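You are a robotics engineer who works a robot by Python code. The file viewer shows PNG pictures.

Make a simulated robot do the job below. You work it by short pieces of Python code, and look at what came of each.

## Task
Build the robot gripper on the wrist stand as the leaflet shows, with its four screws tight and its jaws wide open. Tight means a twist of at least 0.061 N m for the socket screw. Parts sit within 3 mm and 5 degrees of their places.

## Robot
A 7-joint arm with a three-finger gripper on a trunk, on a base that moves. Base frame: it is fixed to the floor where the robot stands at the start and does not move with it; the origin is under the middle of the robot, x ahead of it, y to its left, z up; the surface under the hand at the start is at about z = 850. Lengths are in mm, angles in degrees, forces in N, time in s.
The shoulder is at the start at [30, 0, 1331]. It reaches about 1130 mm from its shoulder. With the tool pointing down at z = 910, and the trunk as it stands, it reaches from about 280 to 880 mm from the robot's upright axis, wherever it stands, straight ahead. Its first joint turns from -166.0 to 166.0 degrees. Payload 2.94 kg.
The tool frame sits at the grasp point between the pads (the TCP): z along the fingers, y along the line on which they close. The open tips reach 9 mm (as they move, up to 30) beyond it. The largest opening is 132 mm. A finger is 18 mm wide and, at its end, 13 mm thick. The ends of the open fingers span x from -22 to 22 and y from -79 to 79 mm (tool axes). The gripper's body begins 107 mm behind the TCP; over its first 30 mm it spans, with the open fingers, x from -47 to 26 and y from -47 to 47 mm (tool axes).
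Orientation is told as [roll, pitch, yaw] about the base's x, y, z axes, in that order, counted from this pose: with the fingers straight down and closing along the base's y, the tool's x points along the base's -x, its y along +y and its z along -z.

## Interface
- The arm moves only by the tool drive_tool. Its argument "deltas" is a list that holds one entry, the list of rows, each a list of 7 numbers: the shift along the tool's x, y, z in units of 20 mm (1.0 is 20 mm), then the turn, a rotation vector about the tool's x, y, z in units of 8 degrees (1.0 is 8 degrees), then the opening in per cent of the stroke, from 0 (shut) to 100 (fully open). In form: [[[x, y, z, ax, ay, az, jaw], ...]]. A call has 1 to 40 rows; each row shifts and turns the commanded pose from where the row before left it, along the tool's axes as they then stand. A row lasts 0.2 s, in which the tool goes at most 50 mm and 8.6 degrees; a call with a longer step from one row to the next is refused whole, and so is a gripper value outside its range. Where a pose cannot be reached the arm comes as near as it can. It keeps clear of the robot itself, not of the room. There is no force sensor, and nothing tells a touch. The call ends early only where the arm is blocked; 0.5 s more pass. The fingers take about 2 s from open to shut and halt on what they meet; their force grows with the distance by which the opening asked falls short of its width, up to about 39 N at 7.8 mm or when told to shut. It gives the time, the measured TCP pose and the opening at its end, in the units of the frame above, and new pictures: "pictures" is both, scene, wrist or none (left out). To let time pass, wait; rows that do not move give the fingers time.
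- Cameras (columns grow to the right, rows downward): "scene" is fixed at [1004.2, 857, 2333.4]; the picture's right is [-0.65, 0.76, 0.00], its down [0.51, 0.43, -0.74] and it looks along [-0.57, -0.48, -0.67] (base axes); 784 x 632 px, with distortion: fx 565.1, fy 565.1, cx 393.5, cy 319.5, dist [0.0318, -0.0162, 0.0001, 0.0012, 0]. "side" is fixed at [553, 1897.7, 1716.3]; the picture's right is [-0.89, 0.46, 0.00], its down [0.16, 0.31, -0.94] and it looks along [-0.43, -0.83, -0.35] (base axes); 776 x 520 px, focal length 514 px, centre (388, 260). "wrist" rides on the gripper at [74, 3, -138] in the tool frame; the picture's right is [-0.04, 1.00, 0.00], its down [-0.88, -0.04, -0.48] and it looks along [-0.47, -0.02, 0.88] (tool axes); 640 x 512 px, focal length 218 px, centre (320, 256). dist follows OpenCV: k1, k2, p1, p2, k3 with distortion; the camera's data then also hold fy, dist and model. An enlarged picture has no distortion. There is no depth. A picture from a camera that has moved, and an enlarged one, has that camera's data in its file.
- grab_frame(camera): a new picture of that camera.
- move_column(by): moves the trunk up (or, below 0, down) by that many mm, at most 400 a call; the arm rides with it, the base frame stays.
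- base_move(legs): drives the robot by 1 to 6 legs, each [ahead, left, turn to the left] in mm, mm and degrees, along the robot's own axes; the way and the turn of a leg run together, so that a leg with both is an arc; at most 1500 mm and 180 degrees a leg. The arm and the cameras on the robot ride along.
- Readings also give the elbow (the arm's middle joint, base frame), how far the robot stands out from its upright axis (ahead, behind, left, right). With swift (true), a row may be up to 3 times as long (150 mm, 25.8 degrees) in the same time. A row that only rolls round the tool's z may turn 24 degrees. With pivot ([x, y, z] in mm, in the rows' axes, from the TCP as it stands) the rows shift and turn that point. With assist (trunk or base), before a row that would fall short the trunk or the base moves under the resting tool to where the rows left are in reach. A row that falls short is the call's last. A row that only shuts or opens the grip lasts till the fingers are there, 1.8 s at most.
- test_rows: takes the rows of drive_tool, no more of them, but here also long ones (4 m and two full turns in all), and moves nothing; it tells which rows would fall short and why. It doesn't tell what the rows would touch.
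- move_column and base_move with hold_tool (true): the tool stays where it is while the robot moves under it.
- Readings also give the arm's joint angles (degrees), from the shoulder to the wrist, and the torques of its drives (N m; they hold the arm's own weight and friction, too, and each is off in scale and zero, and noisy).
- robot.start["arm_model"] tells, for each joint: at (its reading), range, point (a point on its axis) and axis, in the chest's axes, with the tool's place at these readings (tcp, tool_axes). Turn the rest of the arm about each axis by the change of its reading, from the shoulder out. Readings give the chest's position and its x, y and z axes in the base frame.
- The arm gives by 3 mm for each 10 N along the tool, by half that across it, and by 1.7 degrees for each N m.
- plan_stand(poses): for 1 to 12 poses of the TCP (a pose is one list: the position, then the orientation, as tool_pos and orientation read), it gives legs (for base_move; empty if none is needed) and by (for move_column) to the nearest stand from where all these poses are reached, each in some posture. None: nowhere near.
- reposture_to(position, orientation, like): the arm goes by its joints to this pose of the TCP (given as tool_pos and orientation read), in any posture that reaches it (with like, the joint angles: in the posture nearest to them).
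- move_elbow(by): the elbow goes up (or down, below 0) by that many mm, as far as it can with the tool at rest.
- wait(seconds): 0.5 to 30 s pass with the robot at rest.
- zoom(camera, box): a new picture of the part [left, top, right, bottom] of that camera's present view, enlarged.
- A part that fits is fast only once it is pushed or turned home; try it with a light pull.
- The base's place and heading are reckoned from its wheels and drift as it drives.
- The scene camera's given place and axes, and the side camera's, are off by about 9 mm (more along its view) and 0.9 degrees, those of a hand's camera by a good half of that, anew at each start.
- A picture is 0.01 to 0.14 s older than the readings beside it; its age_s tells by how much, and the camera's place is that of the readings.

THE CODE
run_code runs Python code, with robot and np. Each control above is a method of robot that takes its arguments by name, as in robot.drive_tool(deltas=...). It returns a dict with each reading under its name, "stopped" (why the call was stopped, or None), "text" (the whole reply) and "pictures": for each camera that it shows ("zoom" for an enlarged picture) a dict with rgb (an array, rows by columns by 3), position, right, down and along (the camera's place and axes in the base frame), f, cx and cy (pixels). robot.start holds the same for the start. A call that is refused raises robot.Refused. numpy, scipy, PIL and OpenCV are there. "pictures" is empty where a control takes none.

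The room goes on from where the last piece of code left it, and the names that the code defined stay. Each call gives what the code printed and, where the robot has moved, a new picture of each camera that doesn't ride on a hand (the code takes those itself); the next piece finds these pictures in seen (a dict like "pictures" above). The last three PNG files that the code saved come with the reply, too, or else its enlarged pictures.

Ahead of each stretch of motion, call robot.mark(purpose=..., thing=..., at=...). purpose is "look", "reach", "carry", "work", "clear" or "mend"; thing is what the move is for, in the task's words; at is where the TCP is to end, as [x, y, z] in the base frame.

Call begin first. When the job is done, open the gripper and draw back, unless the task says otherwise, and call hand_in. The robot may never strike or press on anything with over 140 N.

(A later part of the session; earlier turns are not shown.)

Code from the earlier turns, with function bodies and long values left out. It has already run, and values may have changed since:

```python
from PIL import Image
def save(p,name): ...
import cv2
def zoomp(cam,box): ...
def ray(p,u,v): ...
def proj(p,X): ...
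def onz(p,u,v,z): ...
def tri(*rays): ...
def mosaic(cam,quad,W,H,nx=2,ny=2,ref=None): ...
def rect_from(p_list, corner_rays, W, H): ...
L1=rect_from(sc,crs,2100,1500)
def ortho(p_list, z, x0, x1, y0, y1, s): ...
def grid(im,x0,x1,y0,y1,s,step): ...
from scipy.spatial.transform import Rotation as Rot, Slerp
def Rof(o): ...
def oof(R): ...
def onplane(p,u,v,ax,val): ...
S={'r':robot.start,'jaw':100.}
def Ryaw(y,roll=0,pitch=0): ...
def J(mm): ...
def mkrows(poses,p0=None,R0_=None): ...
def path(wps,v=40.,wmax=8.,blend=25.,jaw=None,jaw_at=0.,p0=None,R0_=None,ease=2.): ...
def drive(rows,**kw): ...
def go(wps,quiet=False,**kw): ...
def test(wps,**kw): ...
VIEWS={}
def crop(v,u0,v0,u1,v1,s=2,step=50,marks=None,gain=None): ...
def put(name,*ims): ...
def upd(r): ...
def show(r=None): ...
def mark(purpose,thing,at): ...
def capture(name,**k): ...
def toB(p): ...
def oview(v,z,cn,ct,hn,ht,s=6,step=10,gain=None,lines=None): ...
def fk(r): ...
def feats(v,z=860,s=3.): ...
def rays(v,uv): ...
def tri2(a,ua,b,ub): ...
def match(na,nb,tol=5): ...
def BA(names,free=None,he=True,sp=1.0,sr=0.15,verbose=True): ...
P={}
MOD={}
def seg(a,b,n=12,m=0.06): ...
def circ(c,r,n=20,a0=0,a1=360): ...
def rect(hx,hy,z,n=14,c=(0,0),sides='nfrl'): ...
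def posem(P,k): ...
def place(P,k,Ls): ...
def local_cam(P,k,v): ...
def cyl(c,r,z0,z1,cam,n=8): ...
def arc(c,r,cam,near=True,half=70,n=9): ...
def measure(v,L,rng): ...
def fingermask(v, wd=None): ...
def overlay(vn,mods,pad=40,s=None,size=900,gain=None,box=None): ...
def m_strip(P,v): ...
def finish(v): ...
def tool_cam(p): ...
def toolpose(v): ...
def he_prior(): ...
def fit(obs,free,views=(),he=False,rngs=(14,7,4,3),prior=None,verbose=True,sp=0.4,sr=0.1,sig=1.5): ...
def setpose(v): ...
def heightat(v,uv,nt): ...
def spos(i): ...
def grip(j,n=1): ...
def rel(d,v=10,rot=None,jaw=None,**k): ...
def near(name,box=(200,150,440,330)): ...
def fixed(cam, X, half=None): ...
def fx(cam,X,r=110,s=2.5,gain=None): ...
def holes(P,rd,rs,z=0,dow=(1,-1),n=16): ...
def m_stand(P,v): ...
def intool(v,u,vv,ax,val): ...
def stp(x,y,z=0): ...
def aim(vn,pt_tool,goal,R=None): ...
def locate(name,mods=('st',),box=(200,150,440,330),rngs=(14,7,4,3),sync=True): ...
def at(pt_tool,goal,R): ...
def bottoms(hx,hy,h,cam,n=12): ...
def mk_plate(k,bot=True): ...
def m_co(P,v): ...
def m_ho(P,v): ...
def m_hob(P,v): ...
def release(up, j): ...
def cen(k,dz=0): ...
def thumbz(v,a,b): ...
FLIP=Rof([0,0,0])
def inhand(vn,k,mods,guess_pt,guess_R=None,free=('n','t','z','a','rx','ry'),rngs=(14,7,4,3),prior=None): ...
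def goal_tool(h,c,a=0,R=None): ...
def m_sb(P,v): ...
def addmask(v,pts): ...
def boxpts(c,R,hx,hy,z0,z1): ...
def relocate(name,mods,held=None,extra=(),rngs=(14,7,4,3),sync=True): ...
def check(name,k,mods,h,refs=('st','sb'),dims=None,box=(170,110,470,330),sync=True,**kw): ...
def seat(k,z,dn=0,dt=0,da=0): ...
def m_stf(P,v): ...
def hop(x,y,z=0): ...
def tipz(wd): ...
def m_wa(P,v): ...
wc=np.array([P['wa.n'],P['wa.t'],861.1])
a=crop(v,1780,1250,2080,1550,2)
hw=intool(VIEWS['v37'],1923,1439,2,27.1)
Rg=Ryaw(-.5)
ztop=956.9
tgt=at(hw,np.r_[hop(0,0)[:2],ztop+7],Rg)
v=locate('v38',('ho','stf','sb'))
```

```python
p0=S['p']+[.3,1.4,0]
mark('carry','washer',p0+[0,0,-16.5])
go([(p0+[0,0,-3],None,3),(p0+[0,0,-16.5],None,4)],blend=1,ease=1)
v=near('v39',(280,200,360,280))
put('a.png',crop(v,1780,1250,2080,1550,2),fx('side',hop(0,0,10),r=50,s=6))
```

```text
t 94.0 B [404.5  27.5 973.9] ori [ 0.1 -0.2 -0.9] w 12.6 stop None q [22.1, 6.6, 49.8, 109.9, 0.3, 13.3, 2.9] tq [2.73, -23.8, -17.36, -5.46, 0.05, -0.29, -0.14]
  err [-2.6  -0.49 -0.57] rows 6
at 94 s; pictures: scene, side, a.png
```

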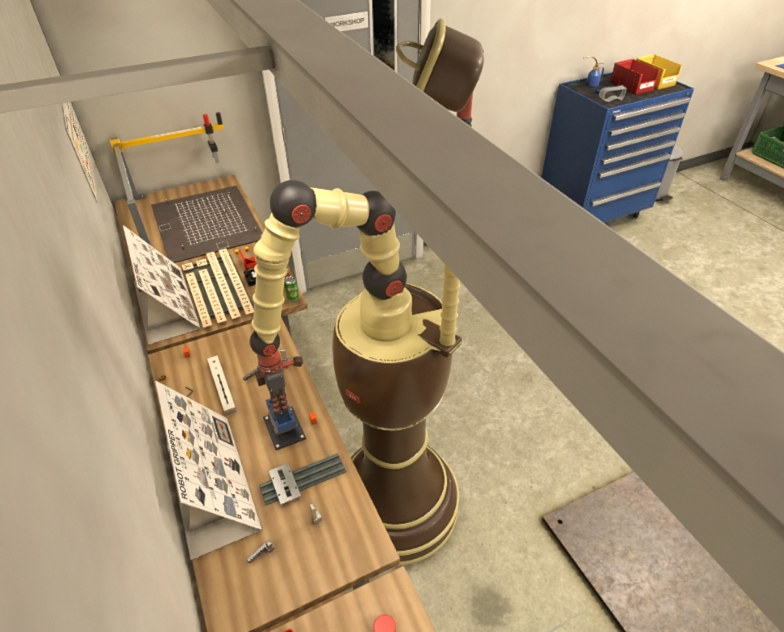

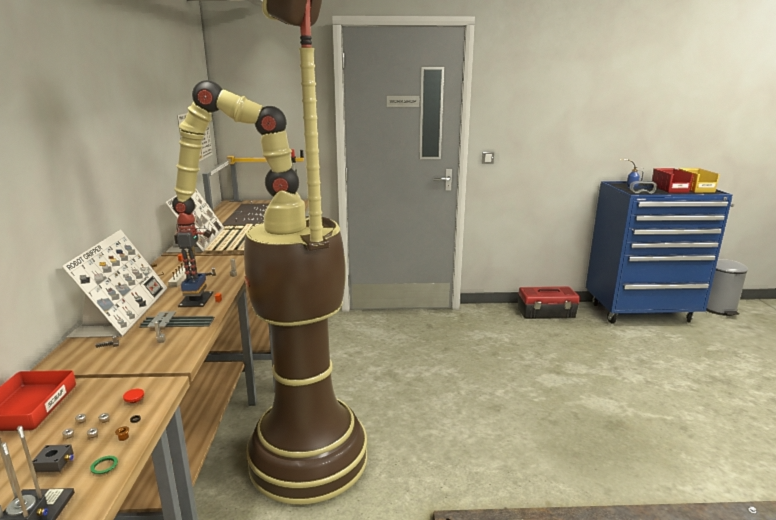

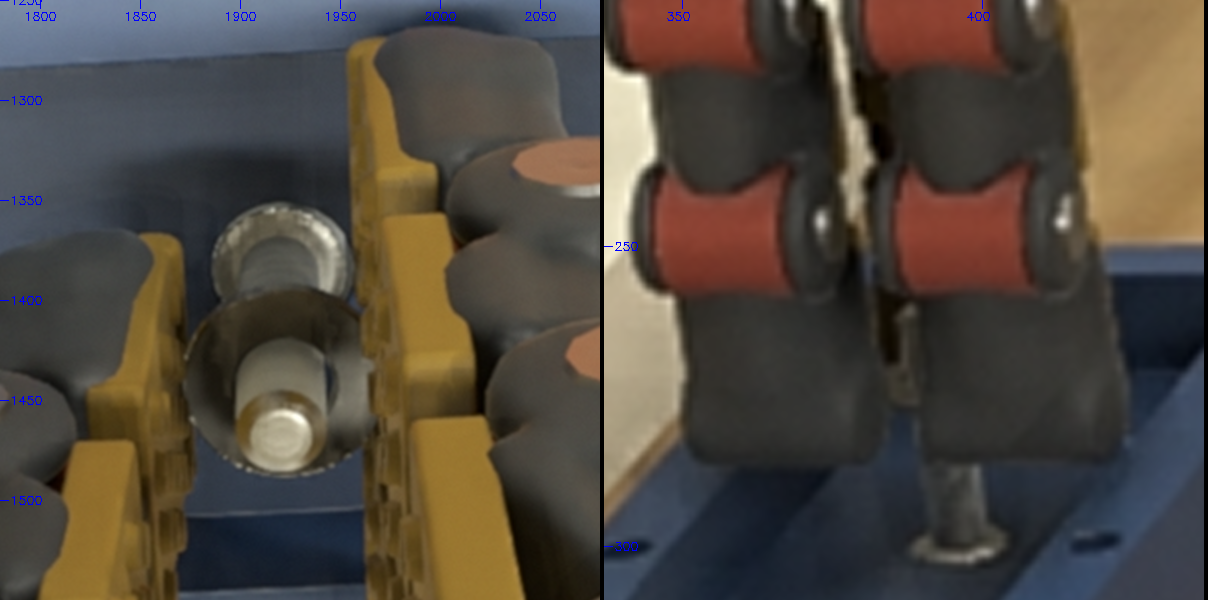

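```python
def lview(vn,k,z,x0,x1,y0,y1,s=8,step=5,gain=None,mods=()):
    """top view in the frame of part k (x up, y left), at local height z"""
    v=VIEWS[vn]; R,c=posem(P,k); q=dict(v)
    q['position']=R.T@(v['position']-c)
    for a in ('right','down','along'): q[a]=R.T@v[a]
    Ls=[(L-c)@R for m in mods for L in MOD[m](P,v)]
    return oview(q,z,(x0+x1)/2,(y0+y1)/2,(x1-x0)/2,(y1-y0)/2,s,step,gain,Ls or None)
P.update({'r1.n':412,'r1.t':-238,'r1.z':859.5,'r1.a':21.2})
put('a.png',lview('v1','r1',0,-20,72,-28,16,9,10),lview('v2','r1',0,-20,72,-28,16,9,10),lview('v0','r1',0,-20,72,-28,16,9,10),lview('v5','r1',0,-20,72,-28,16,9,10))
Image.fromarray(L1[590:1030,380:1060]).resize((1360,880),Image.BICUBIC).save('b.png')
```

```text
at 94 s; pictures: a.png, b.png
```

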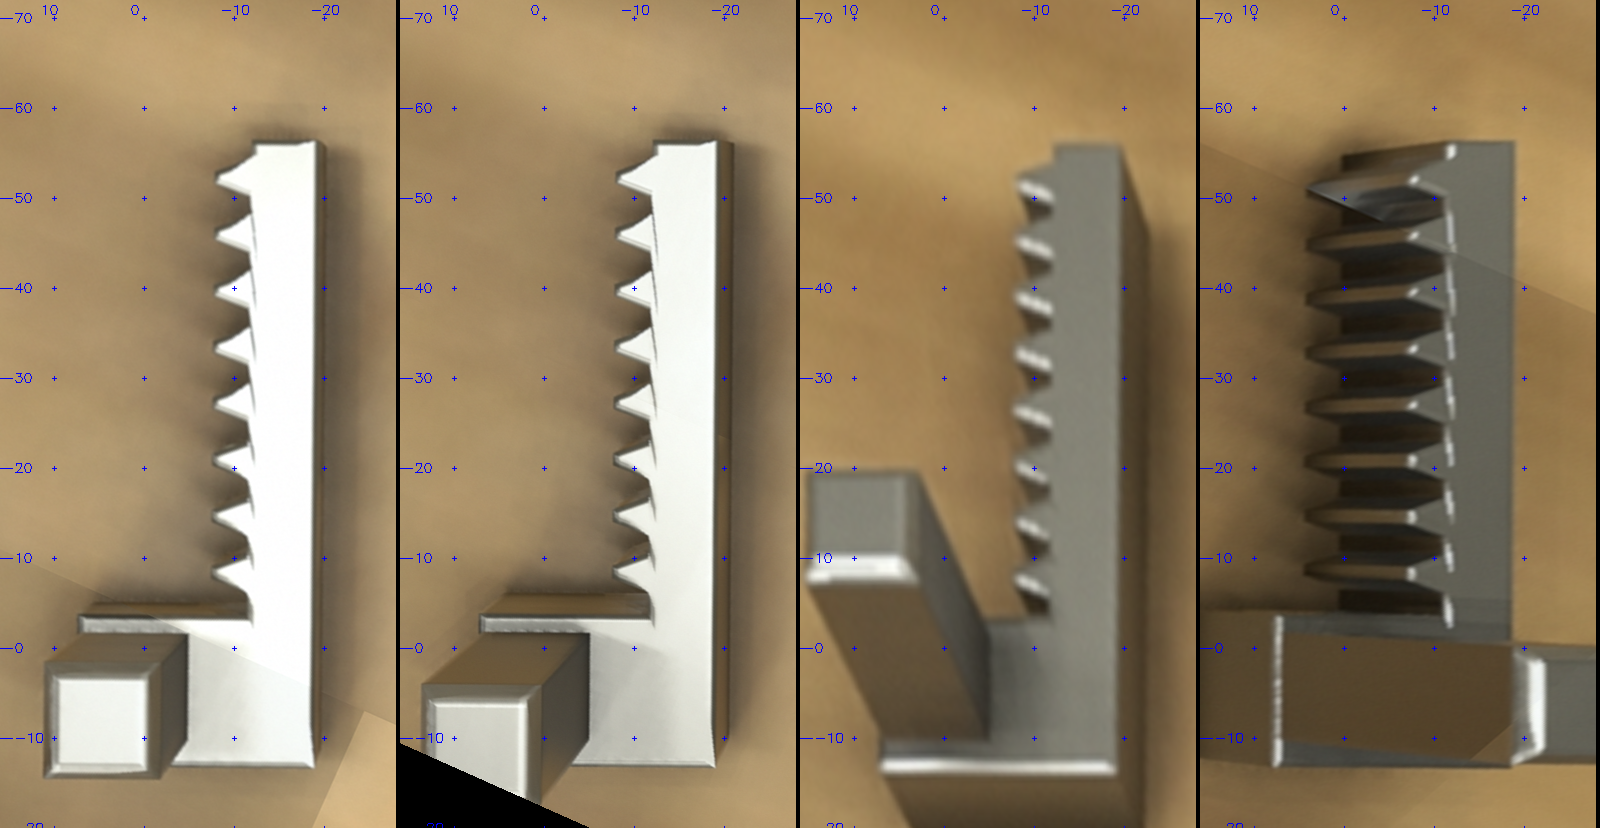

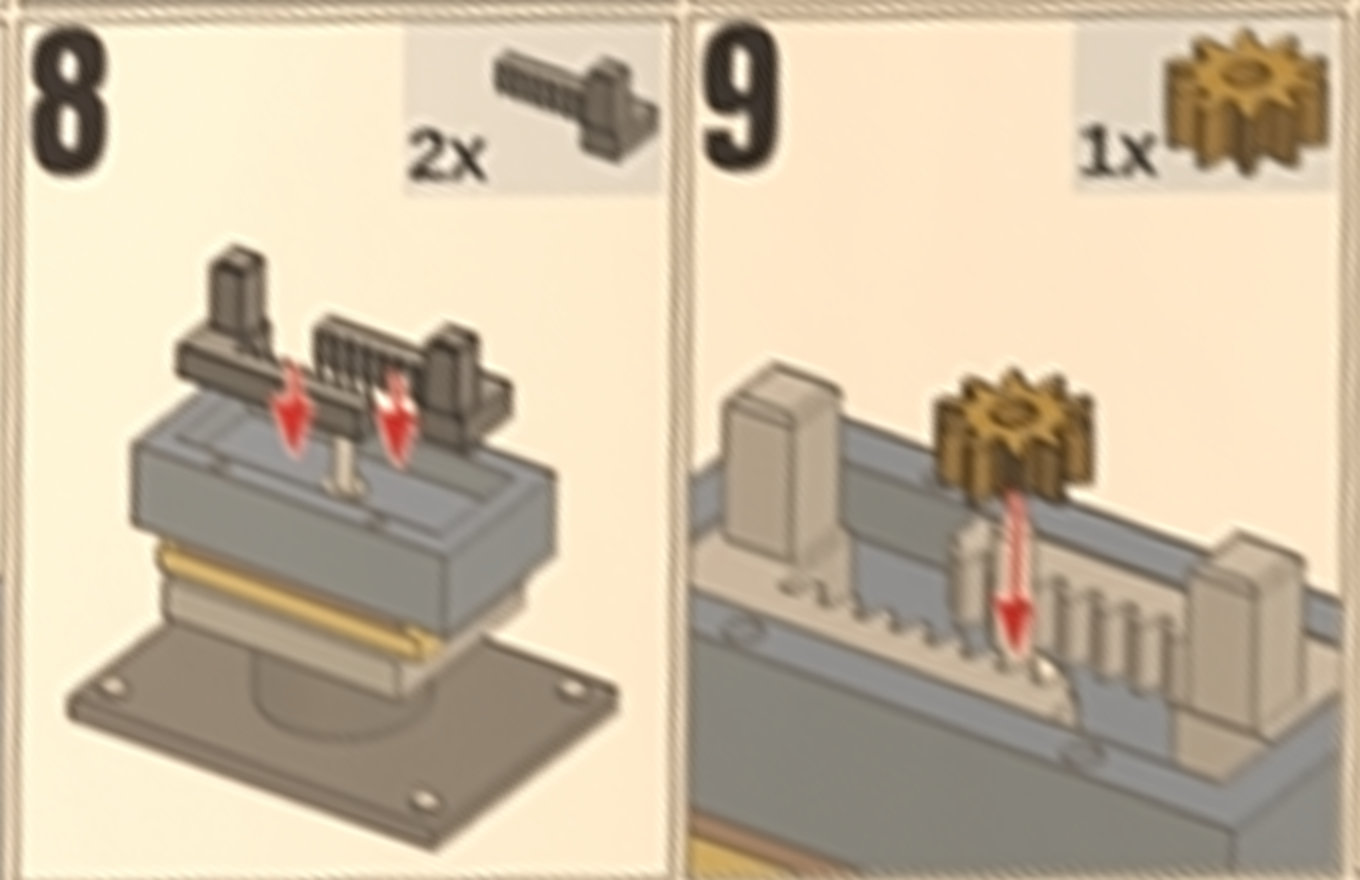

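```python
R_,c_=posem(P,'r1'); c_=c_+R_@[-4.3,1.0,0]; P['r1.n'],P['r1.t']=c_[:2]
P.update({'rk.x0':-8.9,'rk.x1':8.,'rk.x2':60.5,'rk.y0':-20.,'rk.y1':6.1,'rk.yr':-13.,'rk.yt':-8.8,'rk.t0':12.7,'rk.p':6.27,'rk.h':11.5,'rk.H':20.,'rk.w':6.})
def mk_rack(k,post=True,teeth=True):
    def m(P,v):
        cam=local_cam(P,k,v); g=lambda a:P['rk.'+a]; h=g('h')
        Ls=[]
        def edge(a,b,nrm,n):
            # silhouette: top edge if the face is hidden, else its lower edge
            mid=(np.array(a)+np.array(b))/2; vis=(cam[:2]-mid)@np.array(nrm)>0
            z=-h if vis else -.25
            Ls.append(seg([*a,z],[*b,z],n,.1))
        edge((g('x0'),g('y0')),(g('x2'),g('y0')),(0,-1),26)
        edge((g('x0'),g('y0')),(g('x0'),-8),(-1,0),8)
        edge((g('x2'),g('y0')),(g('x2'),g('yr')),(1,0),7)
        if post:
            w_=g('w')
            for a,b,nr in [((-w_,-w_),(w_,-w_),(0,-1)),((-w_,w_),(w_,w_),(0,1)),((-w_,-w_),(-w_,w_),(-1,0)),((w_,-w_),(w_,w_),(1,0))]:
                mid=(np.array(a)+np.array(b))/2
                if (cam[:2]-mid)@np.array(nr)<0:
                    e=-.7*np.array(nr); Ls.append(seg([*(a+e),g('H')-.3],[*(b+e),g('H')-.3],7,.2))
        return place(P,k,Ls)
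    return m
def mk_rackfull(k):
    def m(P,v):
        g=lambda a:P['rk.'+a]; pts=[(g('x1'),g('yr')),(g('x1'),g('y1')),(g('x0'),g('y1')),(g('x0'),g('y0')),(g('x2'),g('y0')),(g('x2'),g('yr'))]
        for i in range(7,-1,-1):
            x=g('t0')+i*g('p'); pts+=[(x+2.3,g('yr')),(x+.4,g('yt')),(x-.4,g('yt')),(x-2.3,g('yr'))]
        pts.append(pts[0]); L=np.array([[*p,0] for p in pts]); w_=6
        return place(P,k,[L,np.array([[-w_,-w_,g('H')],[w_,-w_,g('H')],[w_,w_,g('H')],[-w_,w_,g('H')],[-w_,-w_,g('H')]])])
    return m
for k in ('r1','r2'): MOD[k]=mk_rack(k); MOD[k+'n']=mk_rack(k,False); MOD[k+'f']=mk_rackfull(k)
fit([(n,'r1') for n in ('v0','v1','v2','v5')],['r1.n','r1.t','r1.z','r1.a','rk.x0','rk.x2','rk.y0','rk.h','rk.H'],sig=.7,rngs=(8,5,3))
mark('clear','washer',S['p']+[0,0,30])
release(0,J(26))
Rg=Ryaw(P['r1.a']-90); pre=cen('r1',20+32+25)
mark('reach','first rack',pre)
go([(S['p']+[0,0,30],None,18),(pre+[0,30,55],Rg),(pre,Rg,22)],blend=30,wmax=8.4)
upd(S['r']); v=capture('v40',box=(0,0,640,330))
fit([('v40','strip'),('v40','r1')],[],views=['v40'],sp=1.2,sr=.15,sig=.7)
print(toolpose(v)[0],oof(toolpose(v)[1]))
Image.fromarray(cv2.resize(v['rgb'],None,fx=.3,fy=.3,interpolation=cv2.INTER_AREA)).save('a.png')
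put('b.png',lview('v40','r1',0,-20,72,-28,16,7,10,mods=['r1f']),fx('scene',hop(0,0,0),r=70,s=4.5))
```

```text
r1.n=408.25(0.04) r1.t=-239.33(0.03) r1.z=859.38(0.05) r1.a=20.72(0.05) rk.x0=-8.96(0.05) rk.x2=60.10(0.06) rk.y0=-19.08(0.04) rk.h=12.04(0.17) rk.H=23.48(0.07)
   v0/r1:45/55,0.12 v1/r1:48/55,0.18 v2/r1:43/55,0.08 v5/r1:38/55,0.18
t 94.9 B [404.4  27.9 974.1] ori [ 0.1 -0.2 -0.9] w 25.7 stop None q [22.0, 6.6, 49.8, 109.9, 0.3, 13.3, 3.0] tq [3.29, -23.47, -17.13, -5.49, 0.1, -0.15, -0.15]
t 98.3 B [ 409.4 -238.2  937.2] ori [  0.    0.1 -69. ] w 25.7 stop None q [57.8, 18.7, 47.3, 97.0, 0.3, 16.9, 35.3] tq [2.35, -28.57, -18.5, -6.89, 0.0, -0.33, -0.13]
  err [1.16 1.1  0.82] rows 15

  v40 [-0.1   0.12  0.    0.75 -0.81  0.87]
   v40/strip:54/108,0.10 v40/r1:14/55,0.80
[ 410.15 -239.04  938.07] [ -0.15   0.05 -69.  ]
at 98 s; pictures: scene, side, a.png, b.png
```

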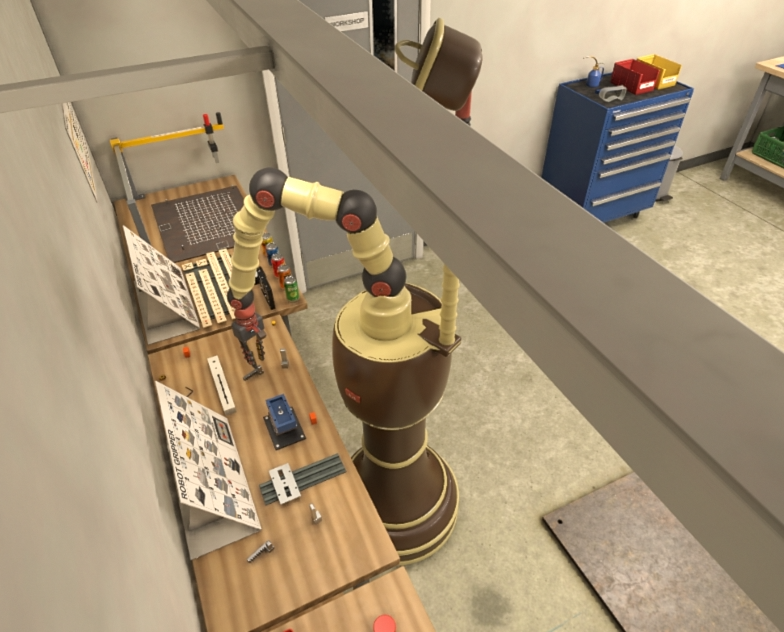

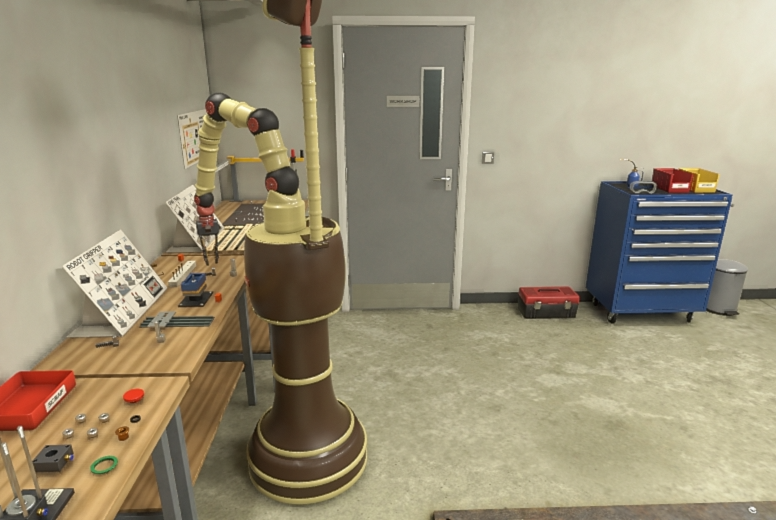

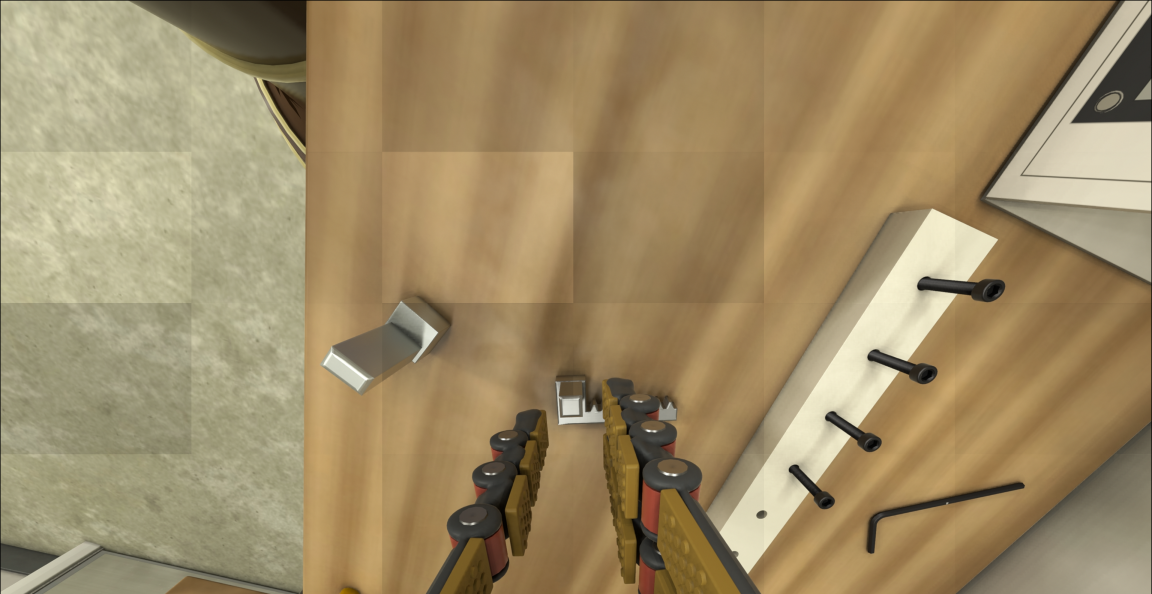

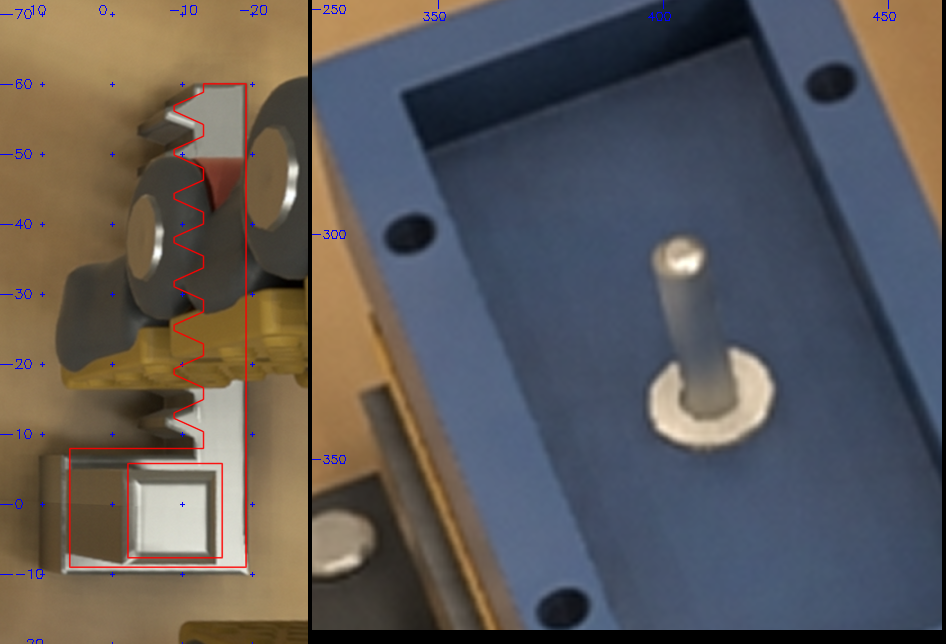

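```python
def mk_rack(k,post=True):
    def m(P,v):
        cam=local_cam(P,k,v); g=lambda a:P['rk.'+a]; h=g('h')
        Ls=[]
        def edge(a,b,nrm,n):
            mid=(np.array(a)+np.array(b))/2; vis=(cam[:2]-mid)@np.array(nrm)>0
            z=-h if vis else -.25
            Ls.append(seg([*a,z],[*b,z],n,.1))
        edge((g('x0'),g('y0')),(g('x2'),g('y0')),(0,-1),26)
        edge((g('x0'),g('y0')),(g('x0'),g('y1')),(-1,0),14)
        edge((g('x2'),g('y0')),(g('x2'),g('yr')),(1,0),7)
        if cam[1]>g('y1')+3: edge((g('x0'),g('y1')),(g('x1'),g('y1')),(0,1),10)
        if post:
            w_=g('w')
            for a,b,nr in [((-w_,-w_),(w_,-w_),(0,-1)),((-w_,w_),(w_,w_),(0,1)),((-w_,-w_),(-w_,w_),(-1,0)),((w_,-w_),(w_,w_),(1,0))]:
                mid=(np.array(a)+np.array(b))/2; dd=(cam[:2]-mid)@np.array(nr)
                if dd<0 and -dd/cam[2]<.55:
                    Ls.append(seg([*a,g('H2')],[*b,g('H2')],7,.2))
        return place(P,k,Ls)
    return m
for k in ('r1','r2'): MOD[k]=mk_rack(k); MOD[k+'n']=mk_rack(k,False)
R_,c_=posem(P,'r1'); c_=c_+R_@[0,.9,0]; P['r1.n'],P['r1.t']=c_[:2]; P.update({'rk.y0':-20,'rk.H2':20,'rk.H':22.5,'rk.h':11.5})
v=VIEWS['v40']; v['mask']*=0; addmask(v,[v['tp']+v['tR']@np.array(x) for x in [(24,12,32),(24,30,32),(-24,12,32),(-24,30,32),(24,35,-60),(24,12,-60),(-24,35,-60)]])
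fit([(n,'r1') for n in ('v0','v1','v2','v5','v40')]+[('v40','strip')],['r1.n','r1.t','r1.z','r1.a','rk.x0','rk.x2','rk.y0','rk.y1','rk.h','rk.H2'],views=['v40'],sig=.7,rngs=(10,6,4,3),sp=1.2,sr=.15)
S['p'],S['R']=toolpose(v); print(S['p'],oof(S['R']))
put('a.png',*[lview(n,'r1',0,-20,72,-28,16,7,10,mods=['r1f']) for n in ('v40','v1','v2')])
```

```text
r1.n=408.20(0.05) r1.t=-238.62(0.04) r1.z=859.38(0.04) r1.a=20.72(0.05) rk.x0=-9.15(0.05) rk.x2=59.85(0.06) rk.y0=-19.75(0.04) rk.y1=6.14(0.07) rk.h=12.07(0.12) rk.H2=20.90(0.13)
  v40 [-0.04  0.22  0.03  0.62 -1.06  1.4 ]
   v0/r1:46/54,0.12 v1/r1:52/61,0.16 v2/r1:43/61,0.08 v5/r1:36/64,0.25 v40/r1:43/71,0.14 v40/strip:74/108,0.09
[ 410.03 -239.29  938.6 ] [ -0.22   0.14 -68.97]
at 98 s; pictures: a.png
```

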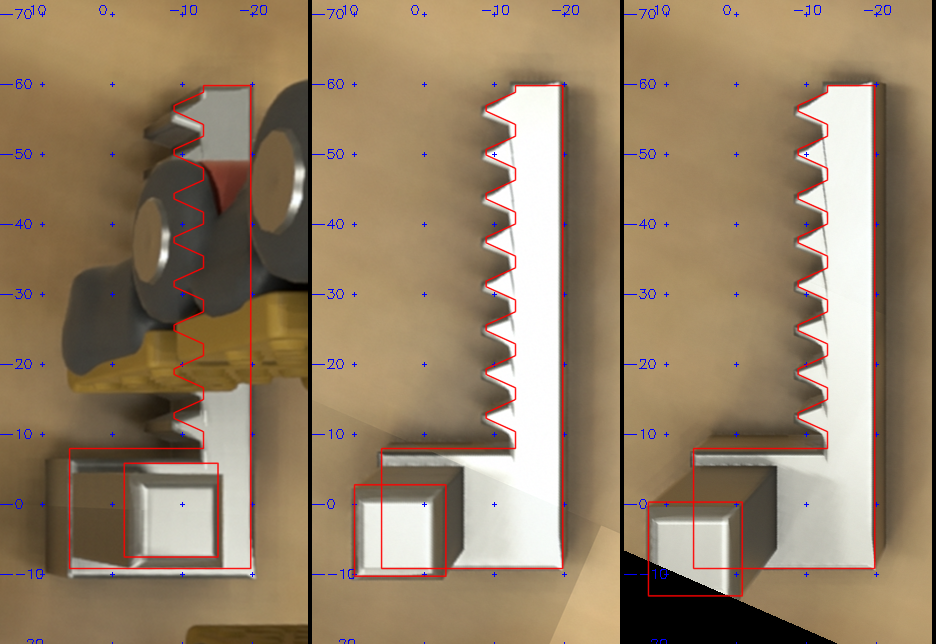

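```python
v=VIEWS['v40']; c=v['corr'].copy(); c[3:]+=posem(P,'r1')[0]@[.9,0,0]; v['corr']=c; setpose(v)
fit([('v40','r1')],[],views=['v40'],sig=.7,rngs=(5,4,3),sp=1.2,sr=.15)
S['p'],S['R']=toolpose(v); print(S['p'],oof(S['R']))
Rg=Ryaw(P['r1.a']-90); tgt=cen('r1',3+31.3)
mark('reach','first rack',tgt)
go([(tgt,Rg)],v=14)
upd(S['r']); v=near('v41',(270,200,400,280)); v['mask']*=0
fit([('v41','r1')],[],views=['v41'],sig=.7,rngs=(12,6,4,3),sp=1.2,sr=.15)
S['p'],S['R']=toolpose(v); print('post in tool',S['R'].T@(cen('r1')-S['p']))
put('a.png',overlay('v41',['r1'],size=700))
```

```text
v40 [ 0.07  0.11 -0.06  1.35 -1.1   0.84]
   v40/r1:48/71,0.13
[ 410.75 -239.33  938.04] [ -0.08   0.2  -69.06]
t 100.7 B [ 407.4 -237.4  891.7] ori [  0.1  -0.1 -69.5] w 25.7 stop None q [57.8, 23.6, 49.4, 94.0, 0.4, 12.5, 35.6] tq [2.5, -29.93, -17.71, -5.46, 0.05, -0.33, -0.18]
  err [-0.82  1.23 -1.98] rows 6

  v41 [-0.18 -0.03 -0.21  0.1  -0.52  1.12]
   v41/r1:43/78,0.49
post in tool [-0.75  0.4  33.44]
at 101 s; pictures: scene, side, a.png
```

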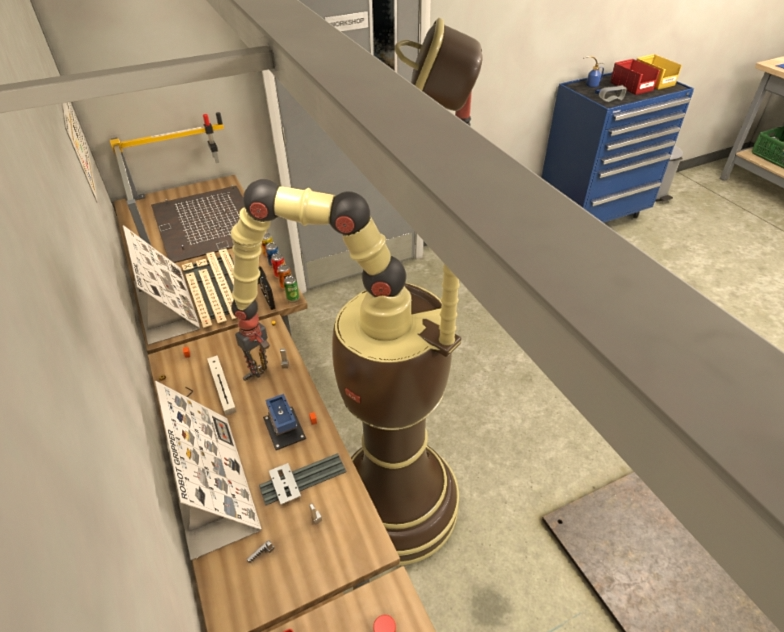

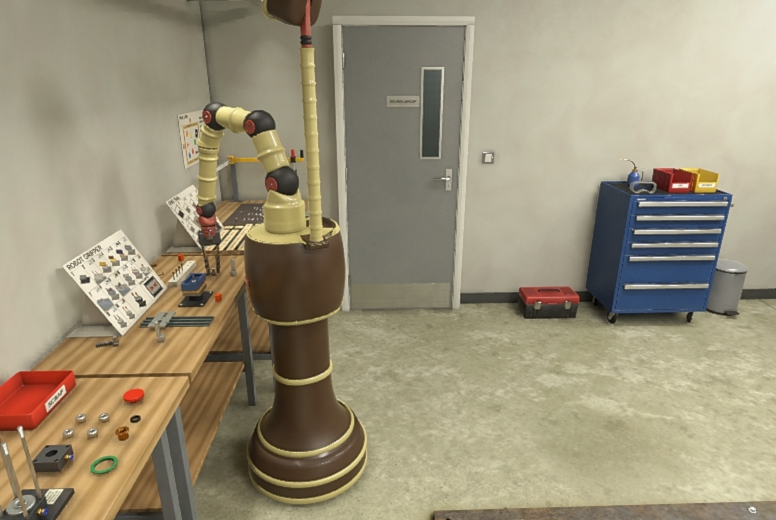

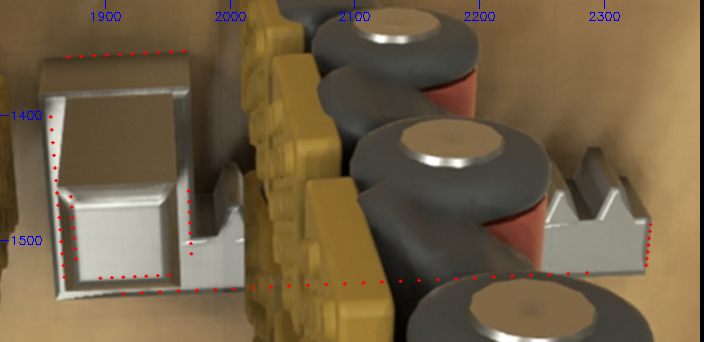

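```python
v=VIEWS['v41']
for z in (31,32,33,34):
    a,b,c_,d=[intool(v,*uv,2,z) for uv in [(1861,1546.5),(2333,1526),(1851,1384),(1968,1380)]]
    print(z,a,b,c_,d,np.linalg.norm(a-b).round(2), 'post',intool(v,1911,1497,2,z-21),intool(v,1862,1457,2,z-20.5),intool(v,1958,1536,2,z-20.5))
print(S['r']['tool_pos'][2])
v=VIEWS['v40']
for z in (77,78,79):
    R_,c=posem(P,'r1'); 
put('a.png',crop(VIEWS['v41'],1820,1330,2040,1570,4),fx('side',cen('r1'),r=70,s=5))
```

```text
31 [-19.36  -9.37  31.  ] [-18.89  59.52  31.  ] [ 6.3  -8.97 31.  ] [ 6.18  7.16 31.  ] 68.9 post [-0.86 -0.74 10.  ] [ 4.74 -6.57 10.5 ] [-6.99  5.   10.5 ]
32 [-19.91  -9.46  32.  ] [-19.44  59.85  32.  ] [ 5.9  -9.06 32.  ] [ 5.77  7.17 32.  ] 69.31 post [-1.37 -0.78 11.  ] [ 4.27 -6.65 11.5 ] [-7.54  5.   11.5 ]
33 [-20.47  -9.55  33.  ] [-19.99  60.17  33.  ] [ 5.5  -9.14 33.  ] [ 5.37  7.18 33.  ] 69.72 post [-1.87 -0.82 12.  ] [ 3.8  -6.73 12.5 ] [-8.09  5.   12.5 ]
34 [-21.02  -9.63  34.  ] [-20.54  60.49  34.  ] [ 5.09 -9.23 34.  ] [ 4.97  7.19 34.  ] 70.13 post [-2.38 -0.86 13.  ] [ 3.33 -6.81 13.5 ] [-8.64  4.99 13.5 ]
891.7
at 101 s; pictures: a.png
```

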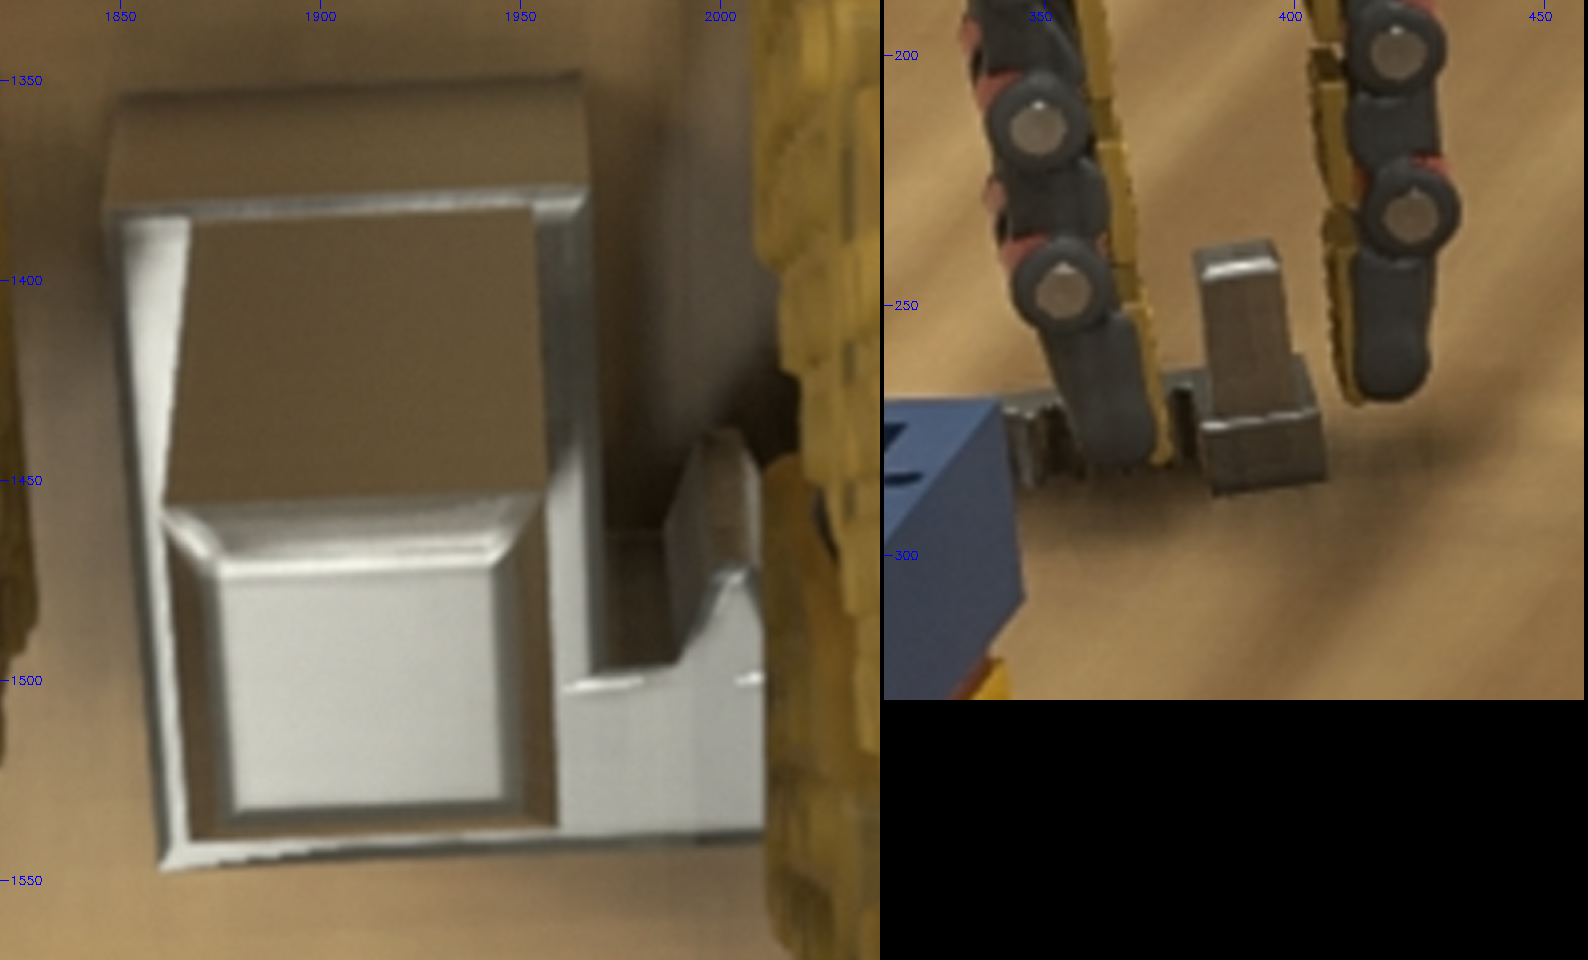

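```python
P.update({'rk.x0':-8.4,'rk.x1':8.,'rk.x2':61.,'rk.y0':-20.,'rk.y1':6.,'rk.H2':23.6,'rk.H':25,'rk.t0':13.1})
drive([[-.3/20,-.7/20,0,0,0,0,J(18)],[0,0,0,0,0,0,0.]]); show()
RR1=FLIP@Rot.from_euler('z',90,degrees=True).as_matrix()
hr=(np.array([-.1,0,33.]),RR1)
p1,Rg=goal_tool(hr,hop(0.2,-41.7,11.5+6),P['ho.a']+90)
mark('carry','first rack',p1)
go([(S['p']+[0,0,15],None,12),(S['p']+[0,0,125],Ryaw(-55),35),(p1+[0,0,32],Rg),(p1,None,12)],blend=25,wmax=8.4)
def house(name,held=None,extra=(),refit=True,sync=True):
    v=relocate(name,('stf','sb'),held=held,extra=extra,sync=sync)
    if refit:
        fingermask(v)
        for e in extra: addmask(v,e)
        fit([(name,'ho')],['ho.n','ho.t','ho.a'],sig=.7,rngs=(8,4,3)); v['mask']*=0
    return v
upd(S['r']); v=near('v42',(170,110,470,330)); house('v42')
put('a.png',crop(v,1650,1100,2700,1700,1.2),fx('side',hop(0,-20,10),r=70,s=5))
```

```text
t 102.1 B [ 406.4 -238.4  891.8] ori [  0.    0.  -69.5] w 11.8 stop None q [57.8, 23.7, 49.3, 93.9, 0.2, 12.7, 35.8] tq [2.65, -30.02, -18.3, -5.68, -0.03, -0.28, -0.11]
t 105.7 B [406.8 -13.  991.8] ori [-0.1 -0.3 -0.3] w 11.8 stop None q [28.1, 4.7, 48.4, 111.1, -0.4, 15.3, -3.0] tq [2.72, -23.54, -17.68, -6.42, -0.01, -0.28, -0.13]
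  err [-0.6  -0.43 -0.37] rows 16

  v42 [0.06 0.18 0.02 0.3  1.38 0.82]
   v42/stf:52/62,0.09 v42/sb:65/80,0.17
v42 tool [407.11 -11.67 992.62] [-0.04 -0.12 -0.28]
ho.n=407.12(0.02) ho.t=28.93(0.02) ho.a=-0.37(0.03)
   v42/ho:121/208,0.23
at 106 s; pictures: scene, side, a.png
```

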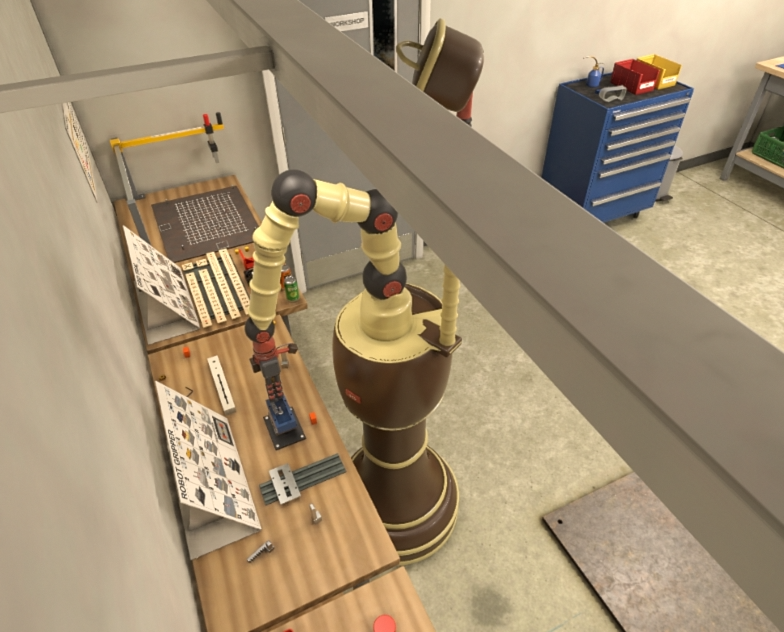

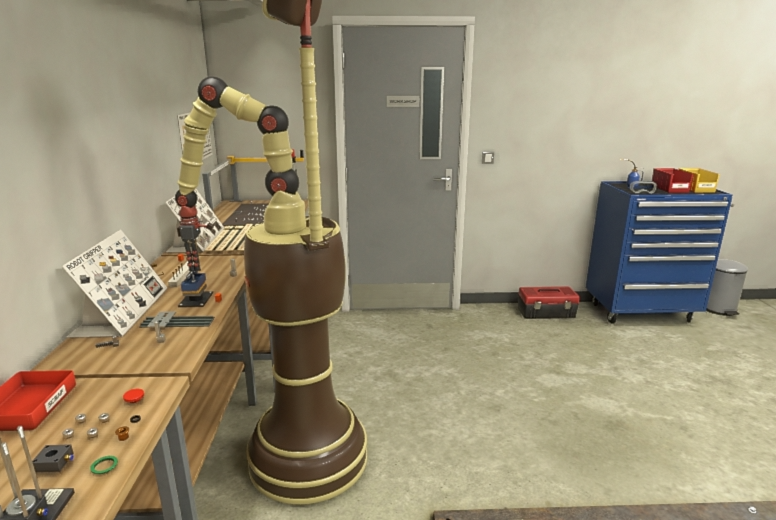

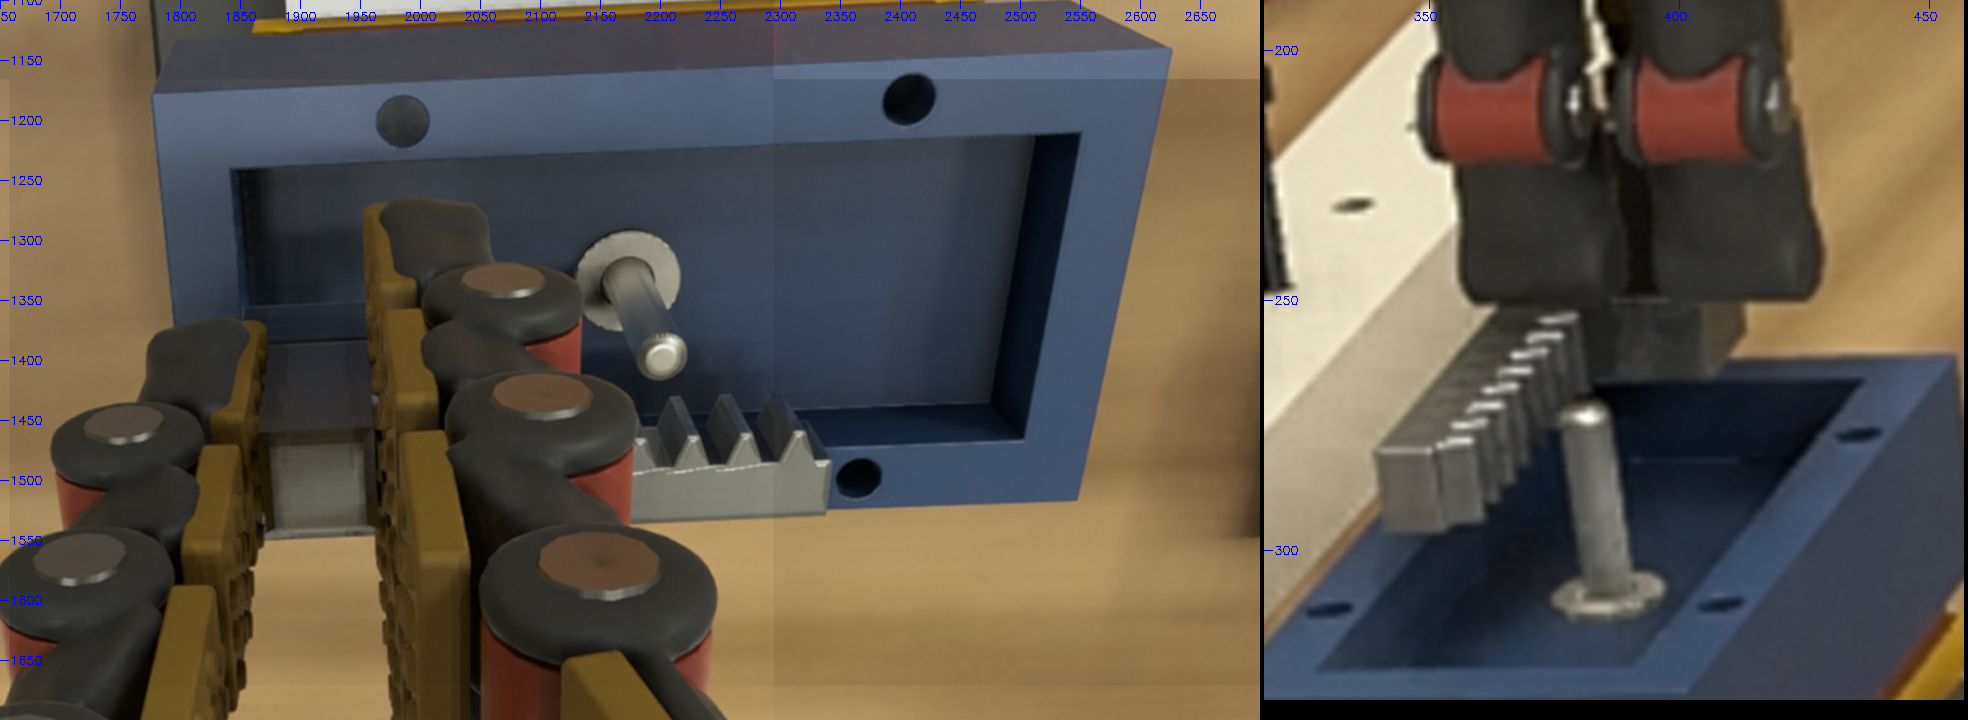

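```python
def inho(X):
    R,c=posem(P,'ho'); return R.T@(np.array(X)-c)
def t2w(v,x): tp,tR=toolpose(v); return tp+tR@x
v=VIEWS['v42']
put('a.png',crop(v,1850,1480,1990,1570,5,step=20),crop(v,2170,1420,2360,1550,4,step=20))
def edgept(v,u,vv,du,dv,r=6):
    s=np.arange(-r,r+.01,.25); g=0
    for o in (-3,-1.5,0,1.5,3):
        x=(u+du*s-dv*o).astype(np.float32)[None];y=(vv+dv*s+du*o).astype(np.float32)[None]
        g=g+cv2.remap(v['rgb'],x,y,cv2.INTER_LINEAR)[0].astype(float)
    d=np.linalg.norm(g[4:]-g[:-4],axis=1); k=d.argmax(); return u+du*s[k+2],vv+dv*s[k+2]
for uv,dd in [((1890,1548),(0,1)),((1940,1546),(0,1)),((2200,1534),(0,1)),((2320,1529),(0,1)),((2340,1505),(1,0))]:
    e=edgept(v,*uv,*dd); x=intool(v,*e,2,33.2); print(np.round(e,1),x,inho(t2w(v,x)))
```

```text
[1890.  1549.5] [-21.28  -5.27  33.2 ] [ 21.6  -45.86  17.8 ]
[1940.  1546.5] [-21.08   2.21  33.2 ] [ 21.4  -38.38  17.8 ]
[2200.  1535.5] [-20.86  40.77  33.2 ] [21.12  0.18 17.77]
[2320.  1530.5] [-20.78  58.4   33.2 ] [21.   17.81 17.76]
[2341.5 1505. ] [-16.65  61.11  33.2 ] [16.87 20.51 17.75]
at 106 s; pictures: a.png
```

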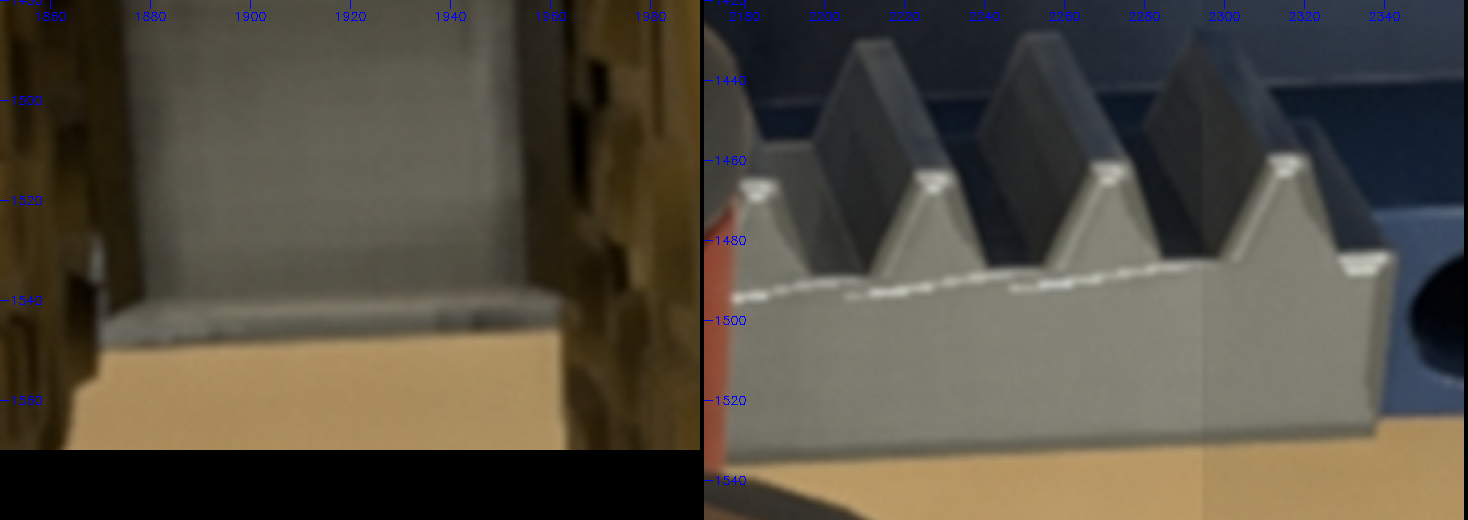

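```python
p0=S['p']+[-1.7,-1.1,0]; Rg=Rot.from_euler('z',-.45,degrees=True).as_matrix()@S['R']
mark('carry','first rack',p0+[0,0,-18])
go([(p0+[0,0,-3],Rg,3),(p0+[0,0,-19],Rg,4)],blend=1,ease=1)
upd(S['r']); v=near('v43',(170,110,470,330)); house('v43')
for uv,dd in [((1890,1548),(0,1)),((1940,1546),(0,1)),((2200,1534),(0,1)),((2320,1529),(0,1)),((2340,1505),(1,0))]:
    e=edgept(v,*uv,*dd); x=intool(v,*e,2,33.2); print(np.round(e,1),x,inho(t2w(v,x)))
put('a.png',crop(v,1750,1250,2500,1650,1.4),fx('side',hop(0,-20,10),r=70,s=4))
```

```text
t 107.4 B [405.3 -14.4 984.3] ori [-0.8 -0.4 -0.8] w 11.8 stop None q [27.8, 6.1, 49.1, 110.0, -3.3, 14.5, 0.5] tq [2.02, -14.28, -10.4, -5.08, 0.3, -1.8, -0.1]
  err [-0.08 -1.61 10.68] rows 7

  v43 [ 0.06  0.05  0.01  1.1   0.38 -0.63]
   v43/stf:51/62,0.10 v43/sb:66/80,0.18
v43 tool [406.43 -14.   983.67] [-0.74 -0.35 -0.79]
ho.n=407.26(0.05) ho.t=29.57(0.03) ho.a=-0.24(0.07)
   v43/ho:23/208,0.67
[1890.  1547.5] [-20.93  -5.25  33.2 ] [ 20.44 -49.45   9.  ]
[1940.  1542.5] [-20.4    2.24  33.2 ] [ 19.98 -41.95   8.9 ]
[2200.  1534.5] [-20.69  40.76  33.2 ] [20.64 -3.44  8.4 ]
[2320.  1527.5] [-20.27  58.35  33.2 ] [20.39 14.15  8.17]
[2336.5 1505. ] [-16.62  60.38  33.2 ] [16.76 16.22  8.12]
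at 108 s; pictures: scene, side, a.png
```

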